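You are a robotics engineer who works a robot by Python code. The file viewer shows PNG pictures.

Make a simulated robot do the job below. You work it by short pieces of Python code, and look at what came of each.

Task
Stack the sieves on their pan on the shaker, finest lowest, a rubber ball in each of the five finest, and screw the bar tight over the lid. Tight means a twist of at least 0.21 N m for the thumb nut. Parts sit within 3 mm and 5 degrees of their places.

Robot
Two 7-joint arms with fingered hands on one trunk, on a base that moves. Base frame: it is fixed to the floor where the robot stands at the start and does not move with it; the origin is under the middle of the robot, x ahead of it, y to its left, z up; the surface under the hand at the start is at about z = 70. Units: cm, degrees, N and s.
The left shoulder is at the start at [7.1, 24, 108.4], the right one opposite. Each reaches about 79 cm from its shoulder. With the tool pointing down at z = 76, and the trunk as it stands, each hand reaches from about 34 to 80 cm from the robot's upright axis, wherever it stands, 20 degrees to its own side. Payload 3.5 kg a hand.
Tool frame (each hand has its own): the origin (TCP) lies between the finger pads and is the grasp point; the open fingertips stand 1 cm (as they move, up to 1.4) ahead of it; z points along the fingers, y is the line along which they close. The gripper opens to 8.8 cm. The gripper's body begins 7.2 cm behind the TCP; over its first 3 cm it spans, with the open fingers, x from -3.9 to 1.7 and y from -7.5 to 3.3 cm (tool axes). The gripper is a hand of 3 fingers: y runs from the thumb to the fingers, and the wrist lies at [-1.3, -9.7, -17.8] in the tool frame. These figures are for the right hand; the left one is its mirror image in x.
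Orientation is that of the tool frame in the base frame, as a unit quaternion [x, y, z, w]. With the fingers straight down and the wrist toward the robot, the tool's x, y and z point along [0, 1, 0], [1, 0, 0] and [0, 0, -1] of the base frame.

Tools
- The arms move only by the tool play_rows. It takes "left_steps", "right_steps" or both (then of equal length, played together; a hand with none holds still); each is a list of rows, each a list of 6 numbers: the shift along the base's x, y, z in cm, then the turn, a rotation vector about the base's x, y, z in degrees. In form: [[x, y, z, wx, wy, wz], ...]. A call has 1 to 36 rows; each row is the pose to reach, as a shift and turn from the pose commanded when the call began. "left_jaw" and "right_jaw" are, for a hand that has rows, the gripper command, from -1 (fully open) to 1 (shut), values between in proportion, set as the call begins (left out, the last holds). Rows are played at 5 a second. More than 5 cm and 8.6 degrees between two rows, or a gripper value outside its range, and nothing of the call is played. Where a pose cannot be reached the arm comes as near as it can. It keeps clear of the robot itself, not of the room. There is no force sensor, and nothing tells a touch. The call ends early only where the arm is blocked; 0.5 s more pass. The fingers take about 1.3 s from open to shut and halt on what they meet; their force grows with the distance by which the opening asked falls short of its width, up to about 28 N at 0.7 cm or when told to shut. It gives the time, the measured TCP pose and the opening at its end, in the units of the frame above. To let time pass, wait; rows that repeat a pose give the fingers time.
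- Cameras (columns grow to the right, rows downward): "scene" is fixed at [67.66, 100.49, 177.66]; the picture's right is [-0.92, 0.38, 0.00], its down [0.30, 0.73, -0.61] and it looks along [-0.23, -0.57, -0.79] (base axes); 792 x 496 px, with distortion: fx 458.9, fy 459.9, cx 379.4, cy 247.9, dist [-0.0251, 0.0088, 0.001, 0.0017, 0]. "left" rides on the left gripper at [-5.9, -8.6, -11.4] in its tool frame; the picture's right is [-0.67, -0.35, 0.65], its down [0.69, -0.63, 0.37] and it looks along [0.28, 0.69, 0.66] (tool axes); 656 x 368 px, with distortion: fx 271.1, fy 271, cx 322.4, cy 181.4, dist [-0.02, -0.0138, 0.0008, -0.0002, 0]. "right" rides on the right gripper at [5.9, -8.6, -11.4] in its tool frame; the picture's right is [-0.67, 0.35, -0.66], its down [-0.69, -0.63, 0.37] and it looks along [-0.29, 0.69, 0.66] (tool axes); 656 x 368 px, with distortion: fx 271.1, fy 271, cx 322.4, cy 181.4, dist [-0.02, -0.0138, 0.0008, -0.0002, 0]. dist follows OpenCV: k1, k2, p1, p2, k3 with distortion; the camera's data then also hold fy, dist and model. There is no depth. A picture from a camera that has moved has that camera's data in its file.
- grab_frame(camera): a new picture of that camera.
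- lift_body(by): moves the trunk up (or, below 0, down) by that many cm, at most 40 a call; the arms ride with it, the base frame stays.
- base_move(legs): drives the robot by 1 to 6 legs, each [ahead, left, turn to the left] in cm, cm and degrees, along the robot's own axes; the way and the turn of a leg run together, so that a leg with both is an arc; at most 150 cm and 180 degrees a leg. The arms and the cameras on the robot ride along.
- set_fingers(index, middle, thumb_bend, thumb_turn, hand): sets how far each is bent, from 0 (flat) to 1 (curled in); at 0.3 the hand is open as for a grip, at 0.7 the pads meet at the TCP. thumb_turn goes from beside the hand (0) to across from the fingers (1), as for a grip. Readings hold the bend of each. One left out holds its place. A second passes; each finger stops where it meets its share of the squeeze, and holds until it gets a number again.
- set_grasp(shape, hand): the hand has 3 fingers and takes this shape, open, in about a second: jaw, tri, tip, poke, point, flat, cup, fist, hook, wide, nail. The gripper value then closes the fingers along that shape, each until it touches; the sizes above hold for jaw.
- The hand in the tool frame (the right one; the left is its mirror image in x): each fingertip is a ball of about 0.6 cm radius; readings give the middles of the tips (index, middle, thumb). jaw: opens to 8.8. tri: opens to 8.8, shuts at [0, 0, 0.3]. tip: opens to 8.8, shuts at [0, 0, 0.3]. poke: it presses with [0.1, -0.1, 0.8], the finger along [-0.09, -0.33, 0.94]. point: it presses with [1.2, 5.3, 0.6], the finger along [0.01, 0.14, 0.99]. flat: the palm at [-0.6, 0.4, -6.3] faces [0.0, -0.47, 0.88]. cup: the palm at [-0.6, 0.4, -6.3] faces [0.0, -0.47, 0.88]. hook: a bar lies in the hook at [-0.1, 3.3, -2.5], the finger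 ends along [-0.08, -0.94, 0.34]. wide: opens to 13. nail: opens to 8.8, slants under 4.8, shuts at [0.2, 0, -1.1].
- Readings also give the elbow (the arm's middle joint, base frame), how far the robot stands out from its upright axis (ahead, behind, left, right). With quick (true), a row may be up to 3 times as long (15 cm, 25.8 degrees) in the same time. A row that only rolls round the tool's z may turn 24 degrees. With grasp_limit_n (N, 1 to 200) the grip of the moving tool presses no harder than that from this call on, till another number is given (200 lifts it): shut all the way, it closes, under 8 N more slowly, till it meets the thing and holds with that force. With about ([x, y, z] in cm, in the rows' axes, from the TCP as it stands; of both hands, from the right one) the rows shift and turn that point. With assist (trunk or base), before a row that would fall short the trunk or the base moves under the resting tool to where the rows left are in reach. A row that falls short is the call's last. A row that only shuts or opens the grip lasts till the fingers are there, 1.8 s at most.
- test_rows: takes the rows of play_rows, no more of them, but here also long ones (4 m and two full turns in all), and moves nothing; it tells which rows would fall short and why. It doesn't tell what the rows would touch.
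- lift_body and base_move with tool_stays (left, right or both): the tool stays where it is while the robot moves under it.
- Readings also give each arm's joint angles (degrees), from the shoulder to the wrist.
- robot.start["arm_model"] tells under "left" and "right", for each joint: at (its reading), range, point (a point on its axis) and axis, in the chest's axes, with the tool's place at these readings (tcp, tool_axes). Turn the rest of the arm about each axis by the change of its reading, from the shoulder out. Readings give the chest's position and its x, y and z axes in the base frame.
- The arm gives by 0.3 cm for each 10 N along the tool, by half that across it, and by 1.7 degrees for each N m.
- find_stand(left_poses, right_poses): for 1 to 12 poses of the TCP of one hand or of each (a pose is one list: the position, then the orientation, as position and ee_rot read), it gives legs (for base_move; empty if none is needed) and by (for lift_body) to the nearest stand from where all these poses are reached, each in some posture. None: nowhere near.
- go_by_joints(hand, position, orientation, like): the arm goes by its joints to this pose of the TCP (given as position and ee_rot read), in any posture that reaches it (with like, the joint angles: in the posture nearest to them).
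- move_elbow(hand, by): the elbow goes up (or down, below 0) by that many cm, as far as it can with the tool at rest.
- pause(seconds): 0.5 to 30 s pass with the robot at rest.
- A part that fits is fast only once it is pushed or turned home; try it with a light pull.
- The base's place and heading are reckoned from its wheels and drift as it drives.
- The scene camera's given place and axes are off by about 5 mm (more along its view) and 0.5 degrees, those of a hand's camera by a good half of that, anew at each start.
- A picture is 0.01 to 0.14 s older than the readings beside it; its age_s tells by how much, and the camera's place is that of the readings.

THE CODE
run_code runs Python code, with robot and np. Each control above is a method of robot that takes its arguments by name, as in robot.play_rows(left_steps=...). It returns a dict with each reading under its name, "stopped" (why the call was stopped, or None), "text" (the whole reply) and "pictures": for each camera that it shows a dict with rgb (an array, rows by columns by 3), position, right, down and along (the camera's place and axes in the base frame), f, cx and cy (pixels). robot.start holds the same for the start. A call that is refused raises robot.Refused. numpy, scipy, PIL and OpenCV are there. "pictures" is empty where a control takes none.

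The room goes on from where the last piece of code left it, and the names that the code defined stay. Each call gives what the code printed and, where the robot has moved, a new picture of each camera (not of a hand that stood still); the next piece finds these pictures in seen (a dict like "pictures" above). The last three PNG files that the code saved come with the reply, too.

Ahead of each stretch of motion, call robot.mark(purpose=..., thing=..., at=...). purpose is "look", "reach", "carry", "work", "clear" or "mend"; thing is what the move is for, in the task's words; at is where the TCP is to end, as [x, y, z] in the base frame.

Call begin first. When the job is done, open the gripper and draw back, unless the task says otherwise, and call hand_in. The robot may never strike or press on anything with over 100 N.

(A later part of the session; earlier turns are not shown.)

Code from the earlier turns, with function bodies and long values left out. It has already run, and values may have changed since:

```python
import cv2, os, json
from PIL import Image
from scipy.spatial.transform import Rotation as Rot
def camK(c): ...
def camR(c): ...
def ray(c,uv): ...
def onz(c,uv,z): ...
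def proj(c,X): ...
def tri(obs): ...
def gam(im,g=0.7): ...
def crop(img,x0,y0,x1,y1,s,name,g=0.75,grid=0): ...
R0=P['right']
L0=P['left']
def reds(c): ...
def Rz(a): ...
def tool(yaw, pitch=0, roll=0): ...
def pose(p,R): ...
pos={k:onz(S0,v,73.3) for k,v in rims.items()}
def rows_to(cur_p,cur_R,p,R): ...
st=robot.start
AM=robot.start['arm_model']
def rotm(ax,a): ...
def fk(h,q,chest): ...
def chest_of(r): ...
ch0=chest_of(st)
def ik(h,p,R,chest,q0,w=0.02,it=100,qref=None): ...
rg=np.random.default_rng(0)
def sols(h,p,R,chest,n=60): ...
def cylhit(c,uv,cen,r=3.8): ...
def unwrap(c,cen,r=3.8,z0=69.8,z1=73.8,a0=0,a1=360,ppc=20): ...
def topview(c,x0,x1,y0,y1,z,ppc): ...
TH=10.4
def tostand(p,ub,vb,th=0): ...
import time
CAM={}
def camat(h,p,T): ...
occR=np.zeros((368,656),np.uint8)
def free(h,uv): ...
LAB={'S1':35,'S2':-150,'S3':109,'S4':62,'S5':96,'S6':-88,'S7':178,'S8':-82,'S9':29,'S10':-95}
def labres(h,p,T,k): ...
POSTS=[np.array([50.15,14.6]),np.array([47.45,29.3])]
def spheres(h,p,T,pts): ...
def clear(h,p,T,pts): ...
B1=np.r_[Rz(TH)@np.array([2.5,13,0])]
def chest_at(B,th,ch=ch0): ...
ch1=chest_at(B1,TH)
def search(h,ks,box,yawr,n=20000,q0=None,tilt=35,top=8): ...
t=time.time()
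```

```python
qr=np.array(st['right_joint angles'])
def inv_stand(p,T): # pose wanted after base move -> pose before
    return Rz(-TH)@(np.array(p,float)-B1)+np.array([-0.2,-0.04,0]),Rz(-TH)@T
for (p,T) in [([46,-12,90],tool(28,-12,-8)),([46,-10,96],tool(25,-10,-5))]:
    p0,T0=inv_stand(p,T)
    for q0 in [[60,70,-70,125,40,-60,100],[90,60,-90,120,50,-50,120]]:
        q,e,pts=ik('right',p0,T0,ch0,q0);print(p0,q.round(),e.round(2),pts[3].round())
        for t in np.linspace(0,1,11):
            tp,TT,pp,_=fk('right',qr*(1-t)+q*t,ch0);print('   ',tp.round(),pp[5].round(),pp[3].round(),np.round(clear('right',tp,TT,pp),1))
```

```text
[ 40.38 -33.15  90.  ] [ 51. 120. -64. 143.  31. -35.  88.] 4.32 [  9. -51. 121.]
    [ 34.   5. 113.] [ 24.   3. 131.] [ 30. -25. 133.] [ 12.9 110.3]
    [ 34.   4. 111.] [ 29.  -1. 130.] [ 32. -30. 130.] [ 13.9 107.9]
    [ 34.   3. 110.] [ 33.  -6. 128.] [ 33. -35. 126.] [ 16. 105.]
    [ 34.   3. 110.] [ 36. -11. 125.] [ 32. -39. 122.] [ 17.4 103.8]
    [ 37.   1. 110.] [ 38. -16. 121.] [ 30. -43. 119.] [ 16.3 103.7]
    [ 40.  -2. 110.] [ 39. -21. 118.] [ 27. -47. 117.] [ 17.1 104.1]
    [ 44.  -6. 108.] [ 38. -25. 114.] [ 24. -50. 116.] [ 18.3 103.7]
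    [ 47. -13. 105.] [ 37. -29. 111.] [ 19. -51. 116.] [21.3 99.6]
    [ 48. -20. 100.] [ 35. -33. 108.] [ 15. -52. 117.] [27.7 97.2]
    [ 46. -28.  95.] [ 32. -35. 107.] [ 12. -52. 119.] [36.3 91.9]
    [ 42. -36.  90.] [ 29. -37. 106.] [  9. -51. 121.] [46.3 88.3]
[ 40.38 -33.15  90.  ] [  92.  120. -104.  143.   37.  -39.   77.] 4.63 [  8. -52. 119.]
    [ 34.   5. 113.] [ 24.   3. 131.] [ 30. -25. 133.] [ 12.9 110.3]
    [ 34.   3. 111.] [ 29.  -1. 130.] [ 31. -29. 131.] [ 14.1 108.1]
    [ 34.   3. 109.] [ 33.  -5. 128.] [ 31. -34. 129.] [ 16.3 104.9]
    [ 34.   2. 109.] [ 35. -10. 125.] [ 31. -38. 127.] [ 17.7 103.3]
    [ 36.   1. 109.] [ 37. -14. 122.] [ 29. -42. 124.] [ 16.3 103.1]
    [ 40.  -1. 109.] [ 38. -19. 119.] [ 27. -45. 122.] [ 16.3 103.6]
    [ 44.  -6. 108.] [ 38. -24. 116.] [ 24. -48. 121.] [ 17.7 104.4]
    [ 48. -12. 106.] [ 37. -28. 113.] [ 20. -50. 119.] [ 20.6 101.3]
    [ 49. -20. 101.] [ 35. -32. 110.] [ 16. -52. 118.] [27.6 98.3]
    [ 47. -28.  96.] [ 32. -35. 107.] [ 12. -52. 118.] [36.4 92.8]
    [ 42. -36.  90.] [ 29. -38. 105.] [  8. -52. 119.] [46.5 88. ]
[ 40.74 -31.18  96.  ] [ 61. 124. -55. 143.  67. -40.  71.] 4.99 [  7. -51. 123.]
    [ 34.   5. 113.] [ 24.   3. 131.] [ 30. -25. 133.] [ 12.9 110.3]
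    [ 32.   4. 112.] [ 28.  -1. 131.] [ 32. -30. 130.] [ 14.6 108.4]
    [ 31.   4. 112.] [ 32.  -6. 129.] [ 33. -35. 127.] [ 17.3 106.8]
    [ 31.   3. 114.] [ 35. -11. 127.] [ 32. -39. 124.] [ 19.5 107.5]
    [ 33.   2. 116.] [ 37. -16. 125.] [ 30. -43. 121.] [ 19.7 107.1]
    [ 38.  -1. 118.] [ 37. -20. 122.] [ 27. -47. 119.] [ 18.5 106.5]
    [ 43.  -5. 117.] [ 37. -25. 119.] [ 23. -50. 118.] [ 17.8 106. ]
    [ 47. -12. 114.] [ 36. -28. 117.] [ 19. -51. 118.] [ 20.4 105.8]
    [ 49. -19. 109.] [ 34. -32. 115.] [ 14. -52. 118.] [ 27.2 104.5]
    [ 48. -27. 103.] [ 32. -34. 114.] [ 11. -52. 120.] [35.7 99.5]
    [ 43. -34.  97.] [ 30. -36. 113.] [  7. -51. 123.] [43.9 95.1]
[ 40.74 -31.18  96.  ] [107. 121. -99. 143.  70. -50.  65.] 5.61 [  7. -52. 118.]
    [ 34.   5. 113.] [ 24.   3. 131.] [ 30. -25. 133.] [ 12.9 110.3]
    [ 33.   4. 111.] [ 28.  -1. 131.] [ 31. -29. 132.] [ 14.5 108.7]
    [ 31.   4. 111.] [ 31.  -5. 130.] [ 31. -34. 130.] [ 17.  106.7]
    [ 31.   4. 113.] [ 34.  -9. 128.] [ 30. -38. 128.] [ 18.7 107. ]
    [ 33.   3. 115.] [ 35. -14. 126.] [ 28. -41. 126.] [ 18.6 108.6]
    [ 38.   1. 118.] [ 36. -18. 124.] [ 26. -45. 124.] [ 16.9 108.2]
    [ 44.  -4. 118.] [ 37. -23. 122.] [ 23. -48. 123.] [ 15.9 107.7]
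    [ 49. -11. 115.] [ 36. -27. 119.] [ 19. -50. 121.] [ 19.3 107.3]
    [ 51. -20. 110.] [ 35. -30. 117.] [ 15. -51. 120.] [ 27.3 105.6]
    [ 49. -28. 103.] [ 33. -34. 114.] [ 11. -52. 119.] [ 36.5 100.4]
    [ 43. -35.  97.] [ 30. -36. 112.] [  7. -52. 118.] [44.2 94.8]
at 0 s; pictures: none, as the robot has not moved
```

```python
from scipy.spatial.transform import Slerp
from scipy.ndimage import uniform_filter1d
class G: pass
g=G();g.last=robot.start;g.cmd={};g.pics=[];g.log=[]
def meas(h,r=None):
    r=r or g.last
    return np.array(r[h+'_position']),Rot.from_quat(r[h+'_ee_rot']).as_matrix()
def upd(r,show=True):
    if 'left_position' in r or 'right_position' in r:
        d=dict(g.last);d.update(r);g.last=d
    g.log.append({k:v for k,v in r.items() if k!='pictures'})
    if r.get('stopped'):print('STOPPED:',r['stopped'])
    return r
def state(hs=('left','right')):
    r=g.last
    for h in hs:
        p,T=meas(h);s=''
        if h in g.cmd: s=' err %s %s'%(p-g.cmd[h][0],np.degrees(Rot.from_matrix(T@g.cmd[h][1].T).as_rotvec()))
        print(h,p,'w',r[h+'_width'],'q',np.round(r[h+'_joint angles']),'elb',np.round(r[h+'_elbow']),s)
    print('t',r['clock'],'chest',r['chest position'],'base',r['robot x, y, heading'])
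def mark(purpose,thing,at): robot.mark(purpose=purpose,thing=thing,at=[round(float(v),1) for v in at])
def path(start,wps,v=4.2,w=7.5,blend=2.0):
    # wps: (p,R[,speed cm/row])
    ps=[np.array(start[0],float)];Rs=[start[1]];ts=[0.]
    for wp in wps:
        p=np.array(wp[0],float);R=wp[1] if wp[1] is not None else Rs[-1];vv=wp[2] if len(wp)>2 else v
        d=max(np.linalg.norm(p-ps[-1])/vv,np.degrees(Rot.from_matrix(R@Rs[-1].T).magnitude())/w,1e-3)
        ps.append(p);Rs.append(R);ts.append(ts[-1]+d)
    ts=np.array(ts);dt=0.05;nb=max(int(blend/dt),1)
    tt=np.clip(np.arange(-nb,int(ts[-1]/dt)+nb+2)*dt,0,ts[-1])
    Pp=np.stack([np.interp(tt,ts,np.array(ps)[:,i]) for i in range(3)],1)
    Q=Slerp(ts,Rot.from_matrix(Rs))(tt).as_quat()
    for i in range(1,len(Q)):
        if Q[i]@Q[i-1]<0:Q[i]*=-1
    Pp=uniform_filter1d(Pp,nb,axis=0,mode='nearest');Q=uniform_filter1d(Q,nb,axis=0,mode='nearest')
    a=nb//2;Pp=Pp[a:len(Pp)-a+1];Q=Q[a:len(Q)-a+1]
    Pp[-1]=ps[-1];Q[-1]=Rot.from_matrix(Rs[-1]).as_quat()
    return Pp,Q,(len(Pp)-1)*dt
def sample(pa,n):
    idx=np.round(np.linspace(0,len(pa[0])-1,n+1)[1:]).astype(int)
    return [(pa[0][i],Rot.from_quat(pa[1][i]).as_matrix()) for i in idx]
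def plan(left=None,right=None,**kw):
    pa={h:path(g.cmd[h],w_,**kw) for h,w_ in [('left',left),('right',right)] if w_}
    ns={h:max(1,int(np.ceil(p[2]-0.2))) for h,p in pa.items()};n=max(ns.values())
    return {h:sample(p,n) for h,p in pa.items()}
def torows(h,seq):
    p0,R0_=g.cmd[h]
    return [[round(float(v),3) for v in rows_to(p0,R0_,p,R)] for p,R in seq]
def simcheck(pl,verbose=False):
    for h,seq in pl.items():
        q=np.array(g.last[h+'_joint angles']);ch=chest_of(g.last);rng=np.array(AM[h]['range']);cl=[];es=[];ms=[]
        for p,R in seq:
            q,e,pts=ik(h,p,R,ch,q);c=clear(h,p,R,pts);cl.append(c);es.append(e);ms.append(np.min(np.minimum(q-rng[:,0],rng[:,1]-q)))
            if verbose:print(p.round(1),q.round(),pts[3].round(),np.round(c,1),round(e,1))
        cl=np.array(cl);print(h,'rows',len(seq),'post clr %.1f@%d'%(cl[:,0].min(),cl[:,0].argmin()),'zmin %.1f'%cl[:,1].min(),'err %.1f'%max(es),'margin %.0f'%min(ms),'q',q.round(),'elb',pts[3].round())
def test(pl):
    a={}
    for h,s in pl.items():
        if len(s)>36: s=[s[i] for i in np.round(np.linspace(0,len(s)-1,36)).astype(int)]
        a[h+'_steps']=torows(h,s)
    t=robot.test_rows(**a)['text'];ok='every row is in reach' in t and 'fall short' not in t
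    if not ok:print(t)
    return ok
def play(pl,**kw):
    n=len(next(iter(pl.values())));k=int(np.ceil(n/36));cuts=np.round(np.linspace(0,n,k+1)).astype(int)
    for i in range(k):
        a={h+'_steps':torows(h,s[cuts[i]:cuts[i+1]]) for h,s in pl.items()}
        r=upd(robot.play_rows(**a,**kw))
        for h,s in pl.items():g.cmd[h]=s[cuts[i+1]-1]
        if r['stopped']:
            print(r['text']);raise RuntimeError('stopped')
    return r
def go(left=None,right=None,v=4.2,w=7.5,blend=2.0,**kw):
    pl=plan(left,right,v=v,w=w,blend=blend)
    if not test(pl): raise RuntimeError('not in reach')
    return play(pl,**kw)
def snap(cam,tag=''):
    c=robot.grab_frame(camera=cam)['pictures'][cam];c=dict(c);c['tag']=tag;c['cam']=cam
    if cam!='scene':c['tcp']=meas(cam);c['cmd']=g.cmd.get(cam)
    g.pics.append(c);return c
p0,T0=inv_stand([54,-11,93],tool(28,-12,-8))
q,e,pts=ik('right',p0,T0,ch0,[60,70,-70,125,40,-60,100]);print(p0,q.round(),e,pts[3])
print([np.round(clear('right',*fk('right',qr*(1-t)+q*t,ch0)[:3])[0]) for t in np.linspace(0,1,11)])
if e<0.1:
    mark('look','labels of the sieves',p0)
    r=upd(robot.go_by_joints(hand='right',position=pose(p0,T0)[:3],orientation=pose(p0,T0)[3:],like=[float(v) for v in q]))
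    g.cmd['right']=(p0,T0);state()
    Ra=snap('right','pre')
    mark('look','labels of the sieves',[54,-11,93])
    r=upd(robot.base_move(legs=[[round(B1[0]+0.2,1),round(B1[1],1),TH]]));print(r['text'])
```

```text
[ 48.43 -33.61  93.  ] [ 70. 109. -68. 132.  60. -40.  63.] 0.0007295114133273751 [ 13.49 -52.35 117.73]
[np.float64(13.0), np.float64(14.0), np.float64(16.0), np.float64(18.0), np.float64(17.0), np.float64(15.0), np.float64(14.0), np.float64(17.0), np.float64(25.0), np.float64(34.0), np.float64(43.0)]
left [ 33.69  37.95 119.36] w 8.77 q [  -4.  101.   74.  115.  154. -132.   84.] elb [ 10.  53. 117.] 
right [ 48.46 -33.66  93.1 ] w 8.78 q [ 71. 108. -70. 132.  60. -40.  64.] elb [ 14. -52. 118.]  err [ 0.03 -0.05  0.1 ] [0.09 0.17 0.04]
t 4.0 chest [3.47, -0.05, 109.45] base [-0.2, -0.04, 0.1]
clock: 5.8
left_position: [24.98, 56.46, 119.28]
left_ee_rot: [0.639, 0.769, -0.002, 0.001]
left_width: 8.77
left_shape: jaw
left_bend: [0.3, 0.3, 0.3, 0.97]
left_fingertips: [[-0.53, 4.85, 0.2], [0.85, 5.02, 0.24], [-0.02, -4.99, 0.08]]
left_joint angles: [-4.1, 100.8, 73.5, 114.8, 154.0, -132.1, 84.5]
left_elbow: [-1.23, 66.86, 116.72]
right_position: [53.02, -11.15, 93.05]
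right_ee_rot: [0.514, 0.849, 0.052, 0.113]
right_width: 8.78
right_shape: jaw
right_bend: [0.3, 0.3, 0.3, 0.97]
right_fingertips: [[0.52, 4.87, 0.22], [-0.92, 4.97, 0.36], [0.06, -4.95, 0.08]]
right_joint angles: [70.7, 108.5, -69.6, 132.4, 60.3, -40.5, 63.5]
right_elbow: [22.04, -36.19, 118.02]
trunk travel left (down, up): [-17.4, 28.1]
robot x, y, heading: [-0.84, 12.54, 10.9]
stands out: [54.6, 25.3, 60.1, 59.7]
chest position: [2.49, 13.6, 109.34]
chest axes: [[0.9609, 0.1818, -0.209], [-0.1864, 0.9825, -0.0021], [0.2049, 0.041, 0.9779]]
at 6 s; pictures: scene, right, left
```

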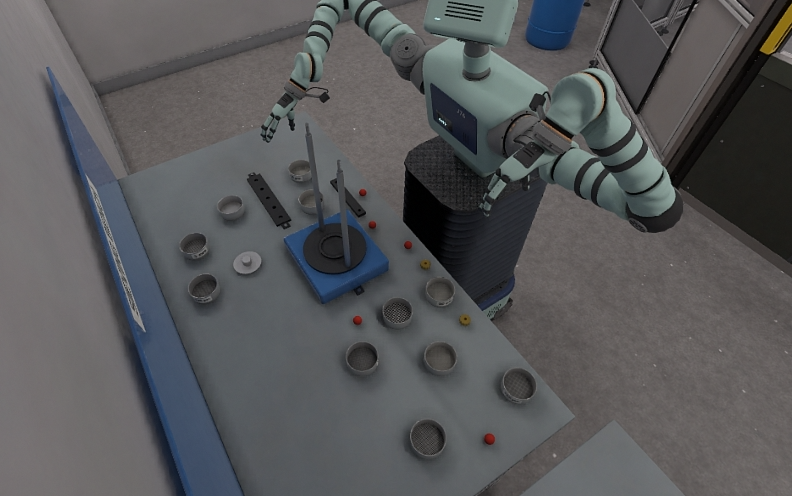

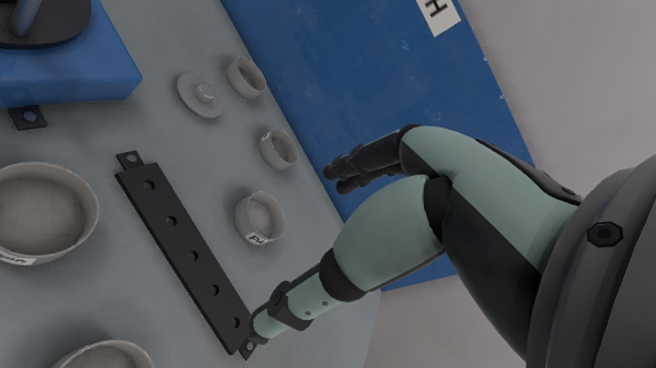

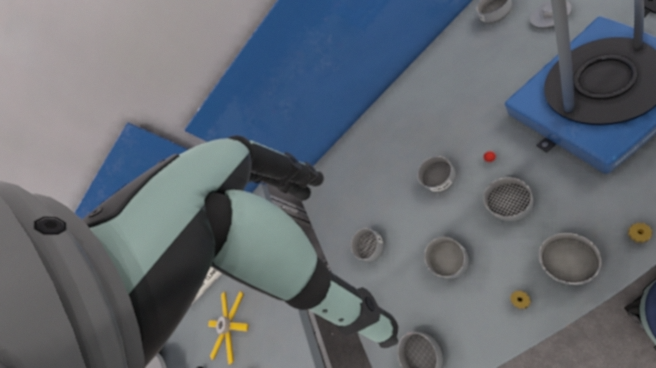

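```python
def keep(tag):
    out={}
    for k,c in seen.items():
        c=dict(c);c['cam']=k;c['tag']=tag
        if k!='scene':c['tcp']=meas(k);c['cmd']=g.cmd.get(k)
        g.pics.append(c);out[k]=c
    return out
def sync(h):
    # commanded pose estimate from fingertips of a zero row
    t=robot.test_rows(**{h+'_steps':[[0,0,0,0,0,0]]});return t['text']
print(sync('left'),sync('right'))
for h in ['left','right']:
    p,T=meas(h);print(p+np.array(g.last[h+'_fingertips'])@T.T)
    c=seen[h];print(T.T@(c['position']-p),'fromcam',c['position']-T@np.array([5.9*(1 if h=='right' else -1),-8.6,-11.4]),p)
K1=keep('stand')
Image.fromarray(gam(cv2.resize(Ra['rgb'],None,fx=2,fy=2,interpolation=cv2.INTER_CUBIC))).save('a.png')
crop(K1['right']['rgb'],0,0,330,368,3,'b.png')
for k in ['left','right']:
    for ce,a in reds(K1[k]): print(k,ce,a,onz(K1[k],ce,70.9))
```

```text
every row is in reach
left fingertips at the last pose, as now bent (base frame): [[29.9, 56.5, 119.3], [29.7, 57.9, 119.2], [20.1, 55.2, 119.4]] every row is in reach
right fingertips at the last pose, as now bent (base frame): [[57.0, -8.6, 93.8], [57.7, -9.8, 93.9], [48.6, -13.7, 91.9]]
[[ 29.84  56.83 119.07]
 [ 29.76  58.21 119.03]
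 [ 20.08  55.53 119.21]]
[ -5.93  -8.41 -11.4 ] fromcam [ 25.17  56.47 119.28] [ 24.98  56.46 119.28]
[[ 57.03  -8.42  93.76]
 [ 57.8   -9.66  93.84]
 [ 48.75 -13.41  91.95]]
[  5.85  -8.65 -11.49] fromcam [ 52.98 -11.21  93.14] [ 53.02 -11.15  93.05]
left [489.15 156.34] 91 [50.33 43.61 70.9 ]
at 6 s; pictures: scene, a.png, b.png
```

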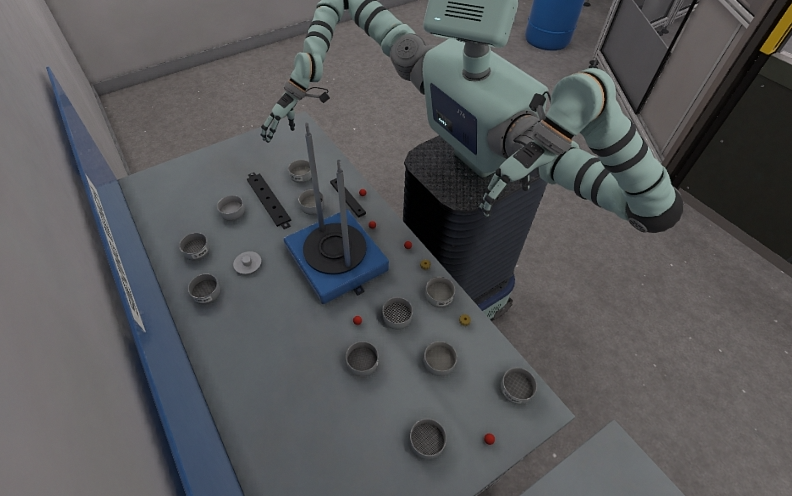

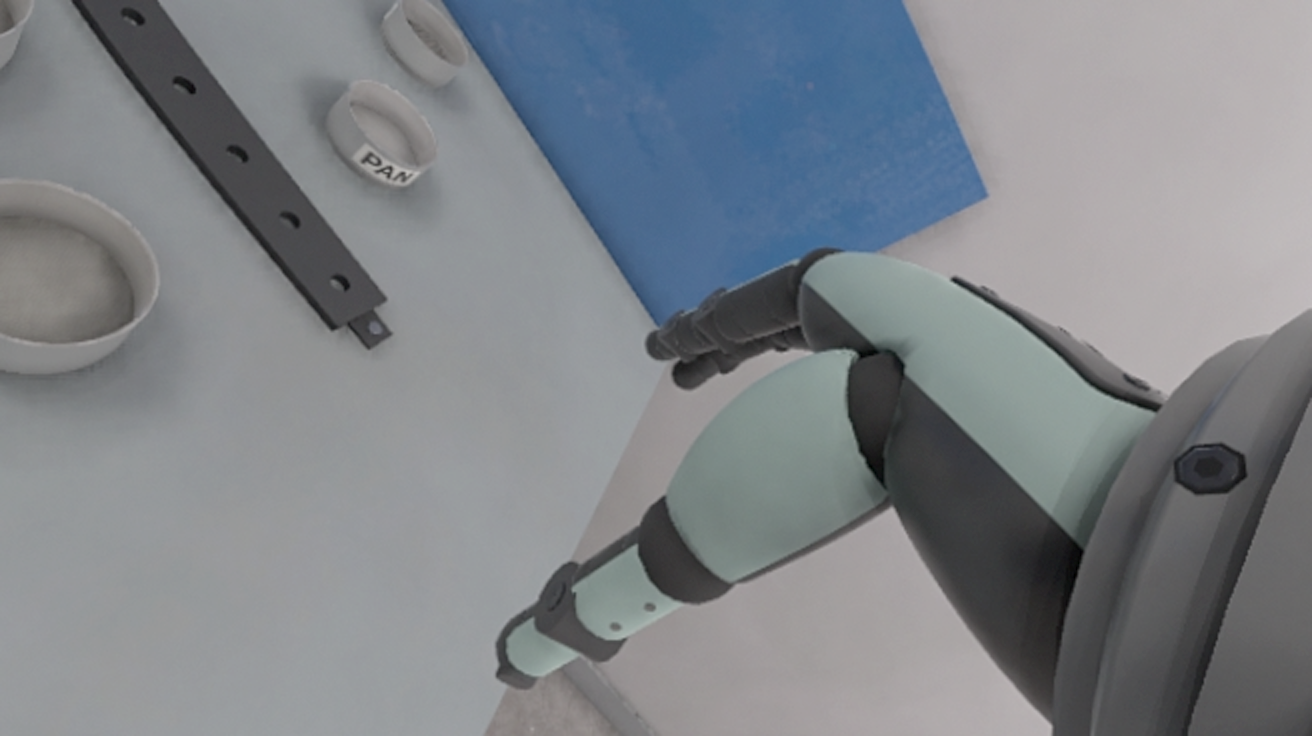

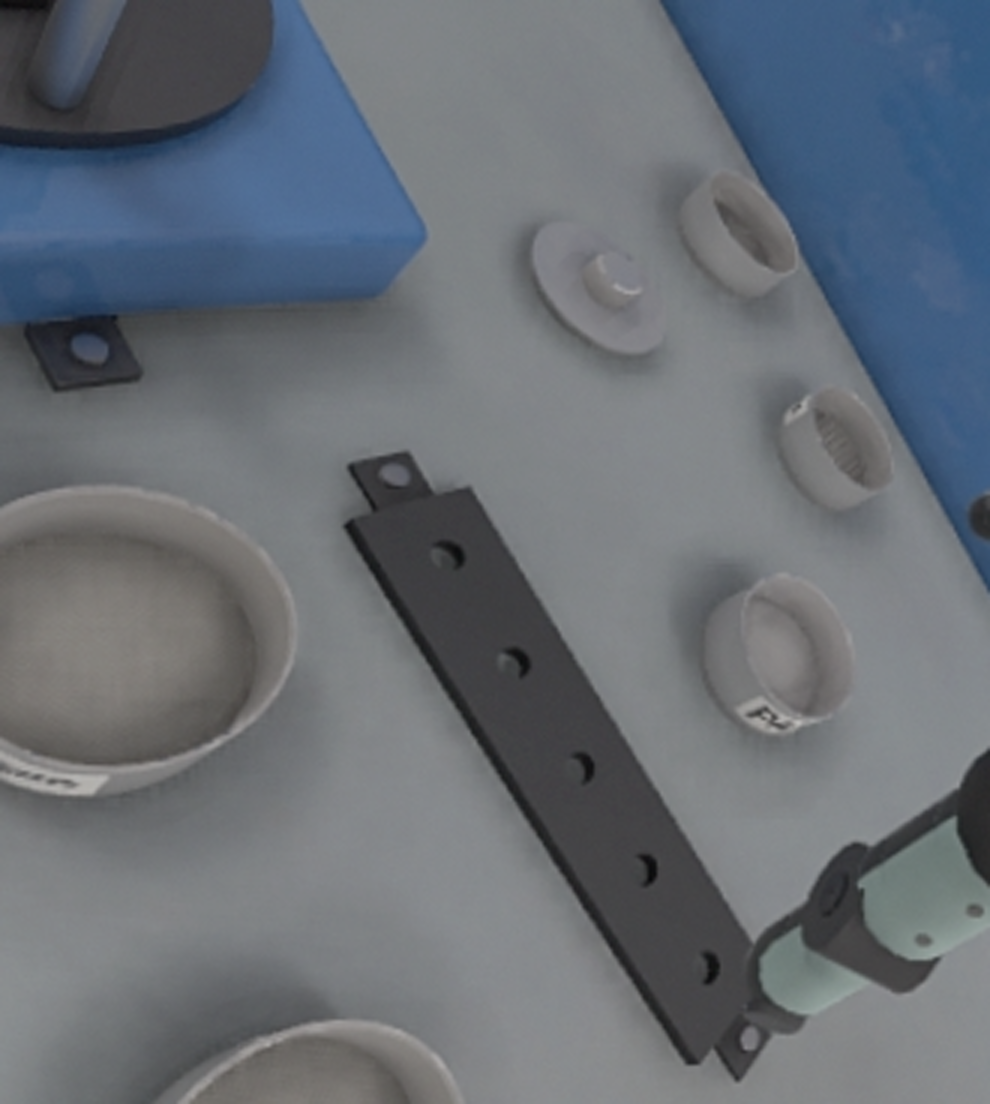

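```python
import re
def sync(h):
    t=robot.test_rows(**{h+'_steps':[[0,0,0,0,0,0]]})
    f=np.array([v for k,v in t.items() if 'fingertips' in k][0]);p,T=meas(h)
    return (f-np.array(g.last[h+'_fingertips'])@T.T).mean(0),T
for h in ['left','right']:g.cmd[h]=sync(h)
g.cmd['left']=(g.cmd['left'][0],tool(10.6));g.cmd['right']=(g.cmd['right'][0],Rz(10.6)@T0)
state()
ch1=chest_of(g.last)
print(cylhit(K1['right'],(35,261),pos['S2']))
LAB['S2']=-160
r=search('right',['S2'],([38,-18,78],[54,2,88]),(5,50),n=3000,tilt=25,q0=g.last['right_joint angles'])
print()
r=search('left',['S8','S7'],([28,45,78],[45,65,88]),(10,70),n=4000,tilt=30,q0=[47,87,-70,130,45,-110,140])
```

```text
left [ 24.98  56.46 119.28] w 8.77 q [  -4.  101.   74.  115.  154. -132.   84.] elb [ -1.  67. 117.]  err [-0.01  0.32 -0.2 ] [-0.25  0.06 -0.05]
right [ 53.02 -11.15  93.05] w 8.78 q [ 71. 108. -70. 132.  60. -40.  64.] elb [ 22. -36. 118.]  err [ 0.09  0.2  -0.01] [-0.21  0.12  0.23]
t 5.8 chest [2.49, 13.6, 109.34] base [-0.84, 12.54, 10.9]
(np.float64(-106.0), np.float64(68.3))
[9.2] [ 49. -15.  80.] [ 29. -20. -19.] [ 49. 100. -82. 133.  -8. -54. 113.] [ 24. -37. 113.] [24.4 77.4]
[8.9] [ 51. -10.  83.] [ 32. -14. -24.] [ 58.  92. -77. 136.  21. -66.  92.] [ 27. -35. 111.] [19.  80.7]
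[8.8] [52. -4. 80.] [ 39. -11. -18.] [ 61.  81. -77. 128.  27. -58.  80.] [ 31. -33. 107.] [12.7 77.9]
[8.6] [ 48. -16.  82.] [ 38. -22. -25.] [ 51. 105. -88. 135. -23. -51. 116.] [ 22. -37. 115.] [24.6 78.9]
[8.5] [50. -9. 79.] [ 13. -13. -14.] [ 57.  83. -78. 135.  30. -83. 113.] [ 30. -34. 107.] [17.8 77.1]
[8.2] [ 50. -15.  80.] [ 23. -16. -14.] [ 52.  99. -80. 133.   6. -52. 107.] [ 24. -36. 113.] [24.4 77.7]
[8.] [50. -3. 80.] [ 48.  -7. -17.] [ 61.  85. -77. 131.  30. -49.  68.] [ 30. -34. 108.] [11.3 77.9]
[8.] [46. -4. 82.] [ 30. -25.   7.] [ 48.  95. -77. 136. -20. -37. 127.] [ 25. -36. 111.] [14.1 78.5]

[10.   9.2] [36. 64. 81.] [ 40. -28.  17.] [  46.   85.  -71.  128.   36. -113.  142.] [  8.  68. 106.] [21.1 77.2]
[6.7 6.9] [35. 61. 80.] [ 21. -20.  26.] [ 48.  88. -75. 132.  30. -99. 122.] [  7.  68. 108.] [22.4 77.6]
[6.3 8.1] [36. 64. 84.] [ 25. -30.  24.] [  48.   93.  -73.  133.   26. -101.  130.] [  6.  68. 110.] [23.2 80.9]
[8.2 6.2] [39. 62. 80.] [ 32. -14.  15.] [ 54.  87. -70. 123.  43. -88. 119.] [  9.  67. 108.] [19.8 77.8]
[8.2 5.6] [36. 60. 79.] [27. -6. 28.] [  55.   82.  -71.  126.   56. -106.  114.] [ 11.  67. 107.] [18.7 77.8]
[6.9 5.4] [43. 64. 81.] [18.  2. 29.] [ 65.  82. -72. 110.  62. -86.  83.] [ 13.  67. 109.] [19.9 79.9]
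[5.3 5.3] [39. 64. 86.] [ 34. -12.  16.] [ 59.  93. -66. 124.  56. -90. 112.] [  8.  68. 112.] [20.8 83.5]
[7.9 5.2] [37. 59. 81.] [ 33. -24.  11.] [  48.   86.  -71.  132.   32. -101.  136.] [  8.  68. 107.] [19.3 77.7]
at 6 s; pictures: scene
```

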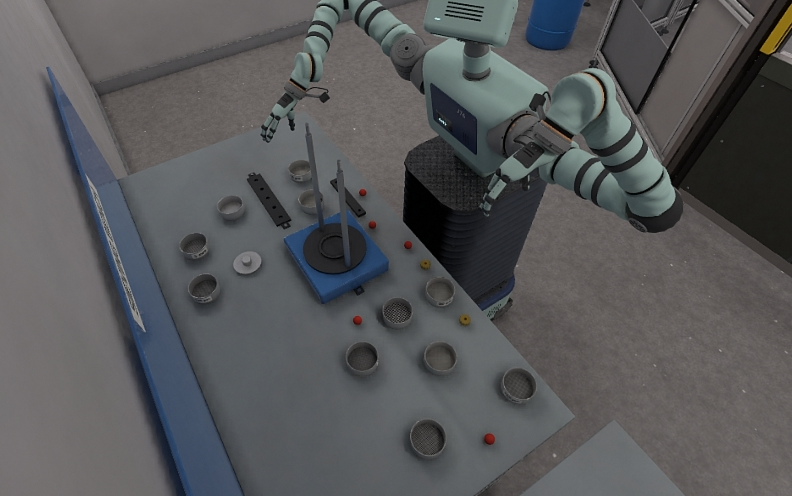

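```python
LT=tool(40,-27,17);RT=tool(28,-17,-17)
pl=plan(left=[([38,65,108],tool(22,-6,5)),([40,66,93],tool(33,-18,12)),([36.5,64,81.5],LT)],right=[([50.5,-10,80.5],RT)],blend=3)
simcheck(pl)
if test(pl):
    mark('look','labels of the sieves',[36.5,64,81.5])
    play(pl);state()
    La=snap('left','L1');Rb=snap('right','R1')
    crop(La['rgb'],300,0,656,368,3.5,'a.png');crop(Rb['rgb'],0,0,350,368,3.5,'b.png')
```

```text
left rows 15 post clr 20.8@14 zmin 78.2 err 1.1 margin 1 q [-65. 146.  31. 120.  49. -96. 167.] elb [ 18.  60. 118.]
right rows 15 post clr 19.4@14 zmin 78.0 err 0.0 margin 9 q [ 51.  92. -75. 134.  12. -61. 100.] elb [ 27. -36. 110.]
left [36.52 63.94 81.86] w 8.78 q [-66. 144.  32. 121.  48. -96. 165.] elb [ 17.  61. 118.]  err [ 0.02 -0.06  0.36] [-0.09  0.13 -0.18]
right [50.53 -9.96 80.54] w 8.78 q [ 51.  92. -74. 135.  12. -61. 100.] elb [ 27. -36. 110.]  err [0.03 0.04 0.04] [0.26 0.31 0.3 ]
t 9.8 chest [2.53, 13.18, 109.39] base [-0.84, 12.51, 10.9]
at 10 s; pictures: scene, right, left, a.png, b.png
```

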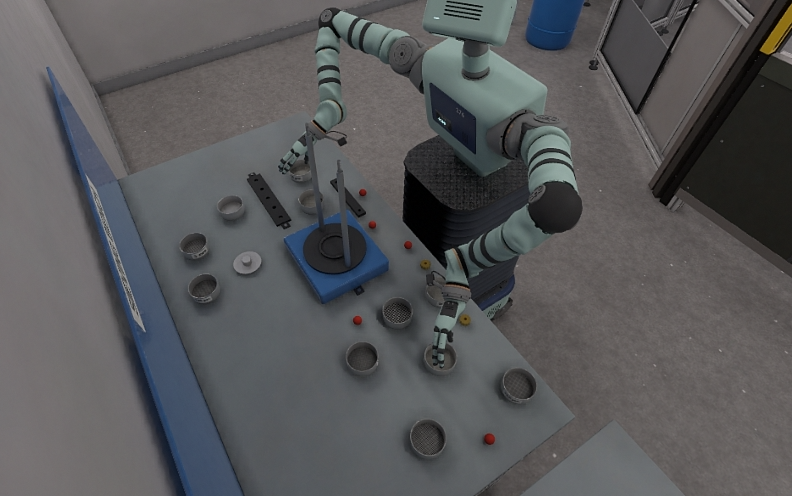

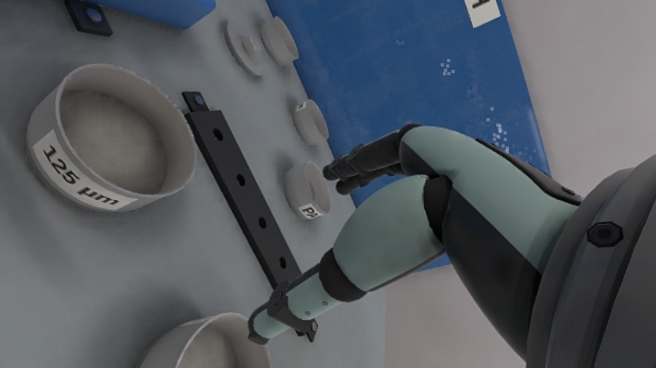

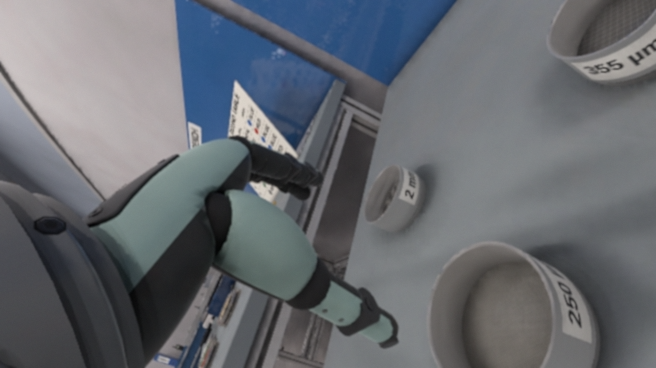

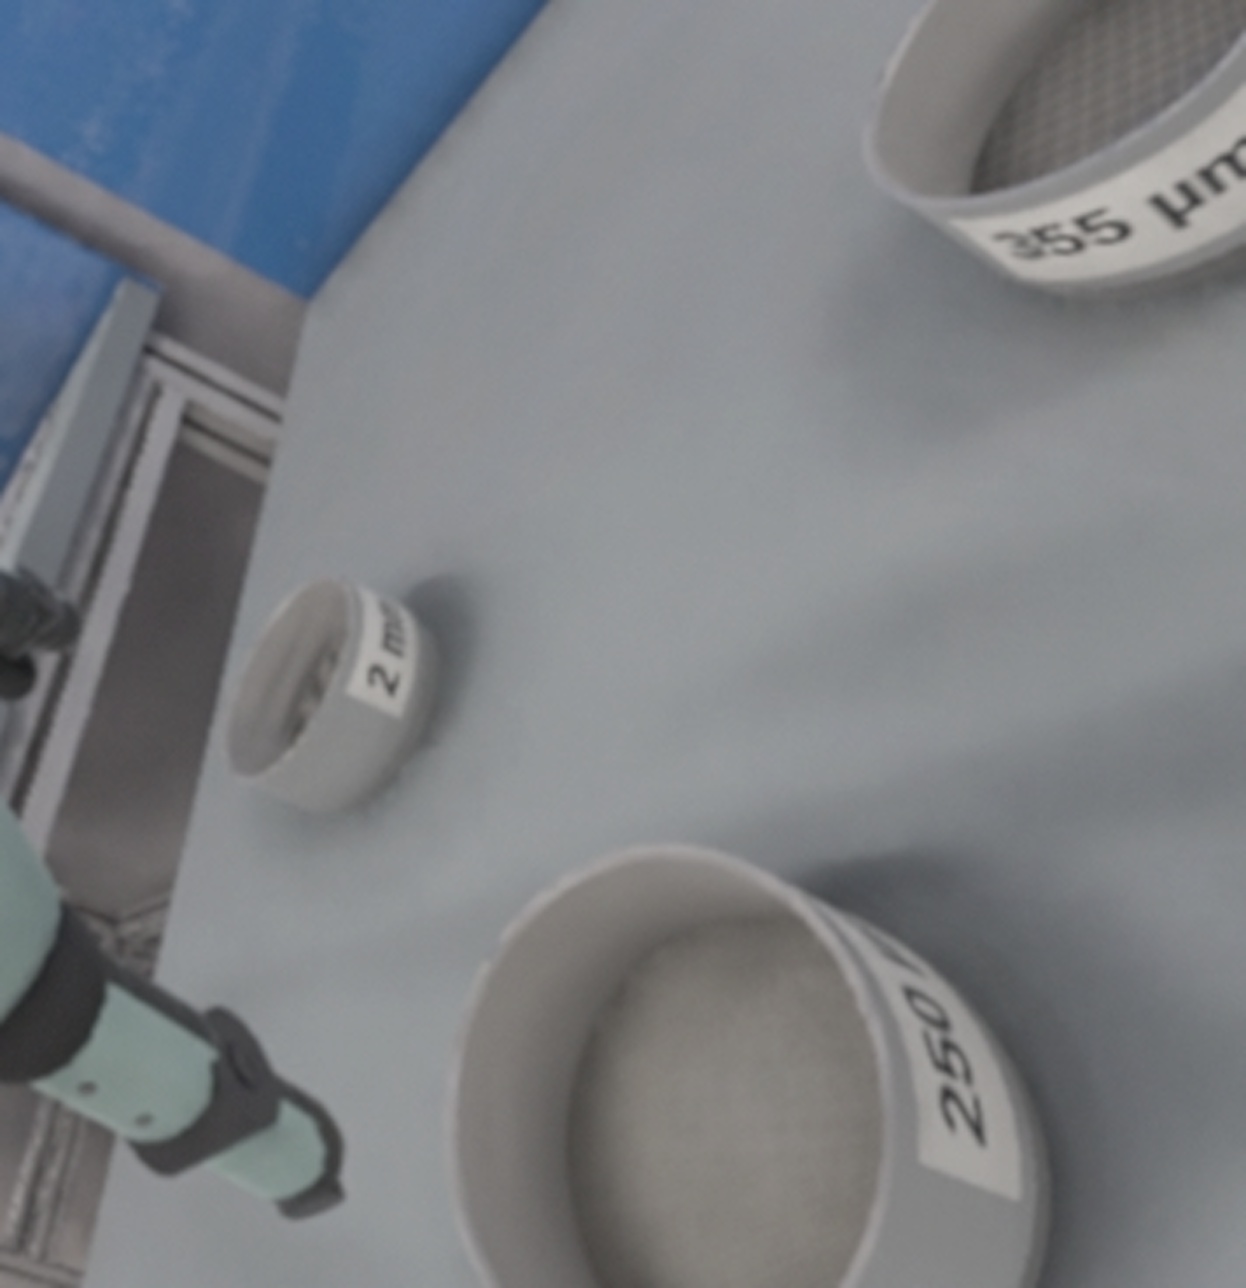

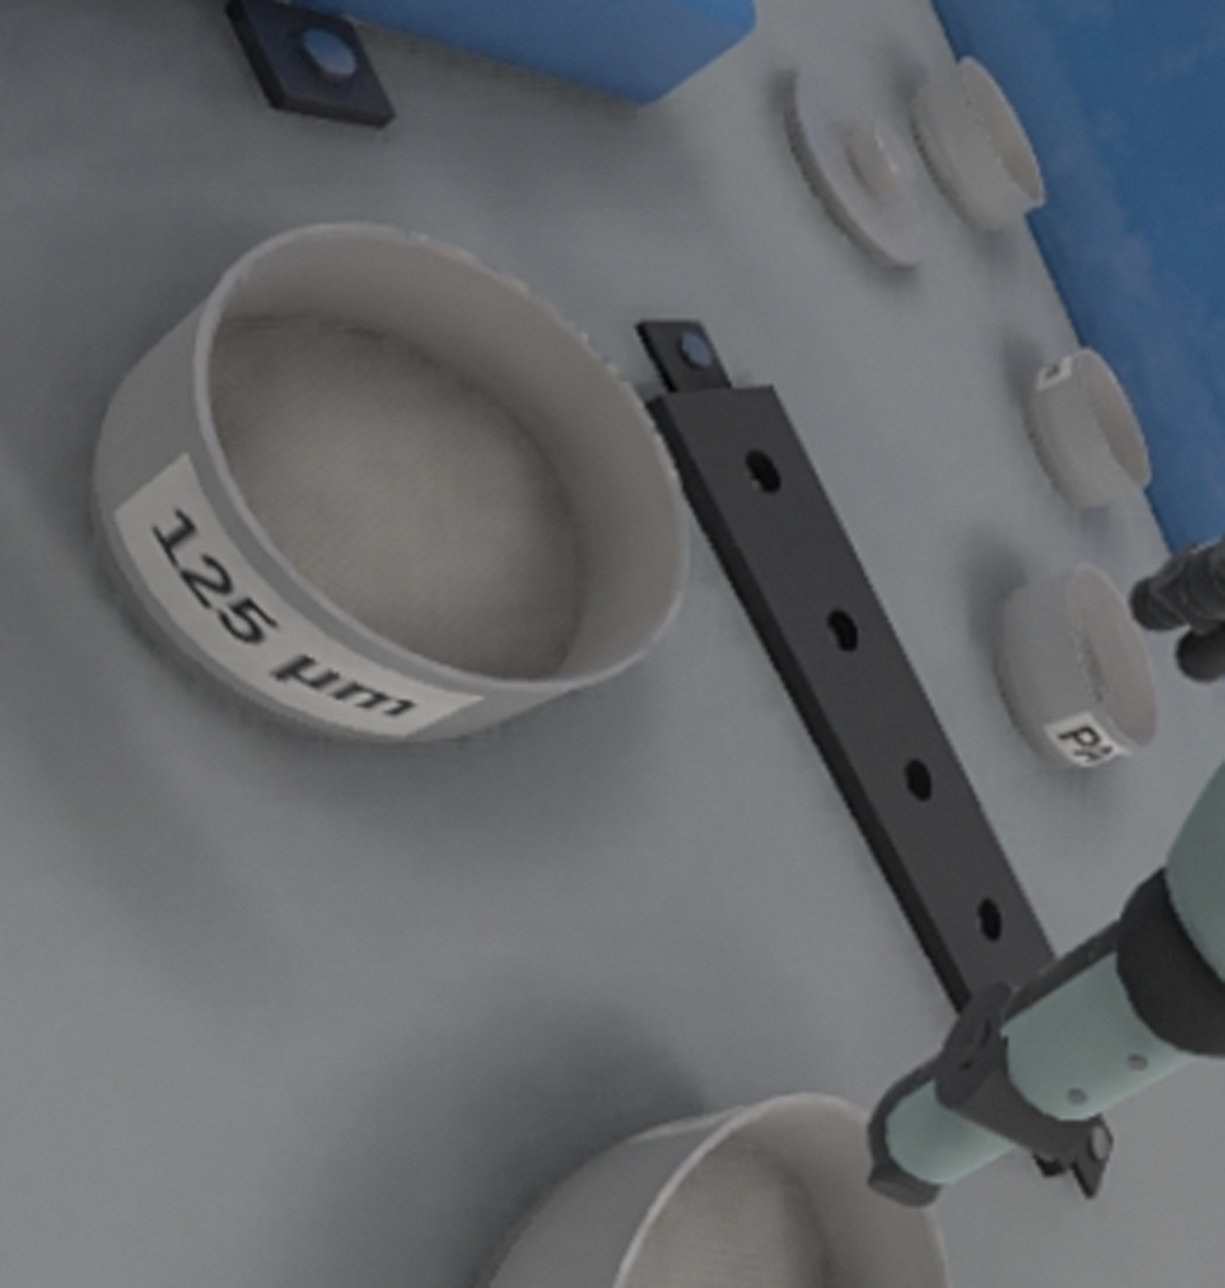

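```python
def margin(h,q):
    rng=np.array(AM[h]['range']);return np.min(np.minimum(q-rng[:,0],rng[:,1]-q))
ql=np.array(g.last['left_joint angles'])
out=[]
for i in range(12000):
    p=rg.uniform([18,48,79],[45,78,88]);y=rg.uniform(-70,15);pi,ro=rg.uniform(-35,35,2)
    s_=labres('left',p,tool(y,pi,ro),'S5')
    if s_>6:out.append((s_,p,y,pi,ro))
out.sort(key=lambda a:-a[0]);print(len(out))
for o in out[:25]:
    T=tool(*o[2:5])
    for q0 in [[60,70,-60,100,60,-80,80],[30,50,-30,100,60,-80,40]]:
        q,e,pts=ik('left',o[1],T,ch1,q0,it=50)
        if e<0.1:print(round(o[0],1),o[1].round(),np.round(o[2:5]),q.round(),pts[3].round(),np.round(clear('left',o[1],T,pts),1))
print()
r=search('right',['S1'],([50,-22,78],[72,0,90]),(-70,10),n=9000,tilt=50,q0=g.last['right_joint angles'])
```

```text
809
12.2 [40. 51. 79.] [-67. -28. -14.] [  78.   74. -107.   73.  -17.   80.   42.] [ 17.  65. 109.] [16.4 75.8]
12.2 [40. 51. 79.] [-67. -28. -14.] [ 35.  61. -26.  72. 161. -96. -53.] [11. 64. 95.] [16.4 75.8]
11.8 [36. 51. 79.] [-57. -33. -34.] [ 61.  74. -87.  69. -29.  96.  51.] [ 15.  65. 104.] [17.9 75.8]
11.0 [42. 61. 80.] [-63. -30. -13.] [  80.   61. -133.   36.   -7.  117.   19.] [ 22.  62. 105.] [26.  76.2]
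11.0 [42. 61. 80.] [-63. -30. -13.] [  47.   52.  -11.   36.  163. -129.  -46.] [17. 61. 96.] [26.  76.2]
10.9 [38. 58. 79.] [-41. -24. -19.] [  77.   85. -114.   79.    1.   67.   48.] [ 12.  67. 111.] [24. 76.]
10.9 [38. 58. 79.] [-41. -24. -19.] [ 20.  68. -16.  78. 158. -77. -51.] [ 4. 66. 97.] [24. 76.]
10.5 [39. 63. 80.] [-41. -23. -21.] [ 29.  66. -17.  61. 163. -94. -46.] [ 8. 65. 97.] [28.5 76.9]
10.5 [39. 63. 80.] [-41. -23. -21.] [ 29.  66. -17.  61. 163. -94. -46.] [ 8. 65. 97.] [28.5 76.9]
10.4 [39. 58. 80.] [-38. -21. -28.] [ 30.  68. -23.  69. 163. -87. -40.] [ 8. 66. 98.] [24.4 77.3]
10.4 [39. 58. 80.] [-38. -21. -28.] [ 28.  65. -17.  69. 159. -90. -37.] [ 8. 65. 96.] [24.4 77.3]
10.3 [38. 60. 79.] [-59. -22.  -5.] [  76.   85. -107.   75.  -13.   72.   40.] [ 13.  67. 111.] [25.1 76.4]
10.3 [38. 60. 79.] [-59. -22.  -5.] [ 26.  71. -22.  74. 160. -85. -63.] [ 6. 66. 99.] [25.1 76.4]
10.2 [40. 62. 79.] [-57. -19. -12.] [ 38.  68. -29.  60. 163. -97. -56.] [11. 65. 99.] [26.6 76.5]
10.2 [40. 62. 79.] [-57. -19. -12.] [  37.   66.  -24.   59.  160. -100.  -53.] [11. 65. 98.] [26.6 76.5]
10.2 [40. 57. 80.] [-63. -12.   7.] [  94.   88. -122.   91.  -10.   47.   45.] [ 12.  66. 115.] [21.9 78.2]
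10.2 [40. 57. 80.] [-63. -12.   7.] [ 25.  76. -22.  90. 142. -67. -63.] [  5.  67. 101.] [21.9 78.2]
10.1 [39. 55. 83.] [-70. -27.   5.] [ 69.  90. -92.  87. -16.  68.  36.] [ 10.  67. 111.] [20.8 79.4]
10.1 [39. 55. 83.] [-70. -27.   5.] [ 22.  72. -17.  85. 161. -80. -71.] [ 5. 66. 99.] [20.8 79.4]
10.1 [38. 70. 80.] [-44. -18.  -7.] [  91.   78. -145.   57.   11.   85.   30.] [ 16.  65. 112.] [35.2 77.6]
10.1 [38. 70. 80.] [-44. -18.  -7.] [ 29.  72. -18.  57. 160. -90. -59.] [  7.  66. 100.] [35.2 77.6]
10.0 [36. 59. 80.] [-43. -34. -26.] [  77.   79. -123.   67.    2.   95.   32.] [ 14.  66. 109.] [25.9 76.3]
10.0 [36. 59. 80.] [-43. -34. -26.] [  20.   55.    1.   66.  163. -106.  -39.] [ 5. 63. 92.] [25.9 76.3]
9.9 [37. 56. 80.] [-65. -22.  10.] [ 63.  95. -89.  96.  -9.  50.  36.] [  7.  68. 112.] [21.9 77.2]
9.9 [37. 56. 80.] [-65. -22.  10.] [ 12.  76. -15.  94. 153. -62. -78.] [  1.  67. 101.] [21.9 77.2]
9.8 [38. 67. 80.] [-38. -29. -23.] [  79.   71. -142.   45.   11.  111.   27.] [ 17.  65. 107.] [33.3 76.7]
9.8 [38. 67. 80.] [-38. -29. -23.] [  31.   59.   -1.   45.  163. -114.  -41.] [10. 64. 95.] [33.3 76.7]
9.8 [39. 67. 82.] [-58. -20.   7.] [  80.   89. -111.   71.   -9.   71.   32.] [ 11.  67. 113.] [31.7 79.4]
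9.8 [39. 67. 82.] [-58. -20.   7.] [ 24.  75. -15.  69. 159. -82. -72.] [  5.  67. 101.] [31.7 79.4]
9.8 [39. 55. 80.] [-40. -17. -34.] [ 32.  68. -28.  72. 163. -87. -34.] [ 9. 65. 98.] [21.3 77.5]
9.8 [39. 55. 80.] [-40. -17. -34.] [ 30.  64. -19.  72. 158. -92. -29.] [ 8. 65. 96.] [21.3 77.5]
9.7 [39. 70. 80.] [-43. -18. -16.] [  42.   66.  -23.   39.  163. -108.  -50.] [12. 65. 99.] [35.4 77.2]
9.7 [39. 70. 80.] [-43. -18. -16.] [  41.   65.  -22.   39.  162. -108.  -50.] [12. 65. 99.] [35.4 77.2]
9.7 [35. 62. 80.] [-50. -31.   8.] [ 29.  96. -60.  88.   0.  59.  29.] [  3.  68. 110.] [29.3 76.8]
9.7 [35. 62. 80.] [-50. -31.   8.] [ -0.  69.   2.  86. 159. -67. -79.] [-3. 65. 97.] [29.3 76.8]
9.6 [38. 59. 79.] [-61. -11.   2.] [  84.   90. -111.   87.  -19.   53.   50.] [ 11.  67. 113.] [24.5 77.2]
9.6 [38. 59. 79.] [-61. -11.   2.] [ 24.  76. -22.  86. 145. -73. -62.] [  5.  67. 101.] [24.5 77.2]
9.5 [37. 63. 82.] [-64. -35.   0.] [  77.   81. -119.   61.   -6.   99.   14.] [ 14.  66. 110.] [29.  77.7]
9.5 [37. 63. 82.] [-64. -35.   0.] [  25.   57.    4.   60.  163. -115.  -55.] [ 7. 64. 93.] [29.  77.7]

[13.6] [ 56. -20.  79.] [-70.   2. -47.] [  79.   50.  -86.   55.  128. -150.  147.] [ 41. -18. 104.] [18.5 77.3]
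[11.] [ 61. -20.  81.] [-48.  15. -45.] [  81.   53.  -82.   57.  107. -129.  106.] [ 41. -19. 105.] [19.6 78.2]
[10.3] [ 59. -21.  81.] [-57.  16. -41.] [  81.   56.  -82.   57.  115. -130.  114.] [ 40. -21. 106.] [22.1 78.5]
[10.2] [ 60. -17.  81.] [-48.   1. -47.] [  79.   48.  -80.   63.  108. -146.  131.] [ 41. -17. 104.] [13.6 79.4]
[9.9] [ 55. -22.  82.] [-63.  10. -43.] [  80.   64.  -84.   74.  125. -141.  138.] [ 39. -24. 107.] [20.2 79.7]
[9.1] [ 57. -19.  81.] [-52.  14. -45.] [  81.   59.  -84.   70.  117. -136.  122.] [ 40. -22. 107.] [18.3 78.7]
[8.6] [ 68. -16.  85.] [-26.  22. -34.] [  89.   48.  -81.   43.  100. -108.   71.] [ 42. -15. 108.] [19.3 81.9]
[8.6] [ 63. -14.  80.] [-52.  17. -38.] [  84.   42.  -80.   42.  109. -126.  107.] [ 42. -14. 105.] [16.4 77.2]
at 10 s; pictures: none, as the robot has not moved
```

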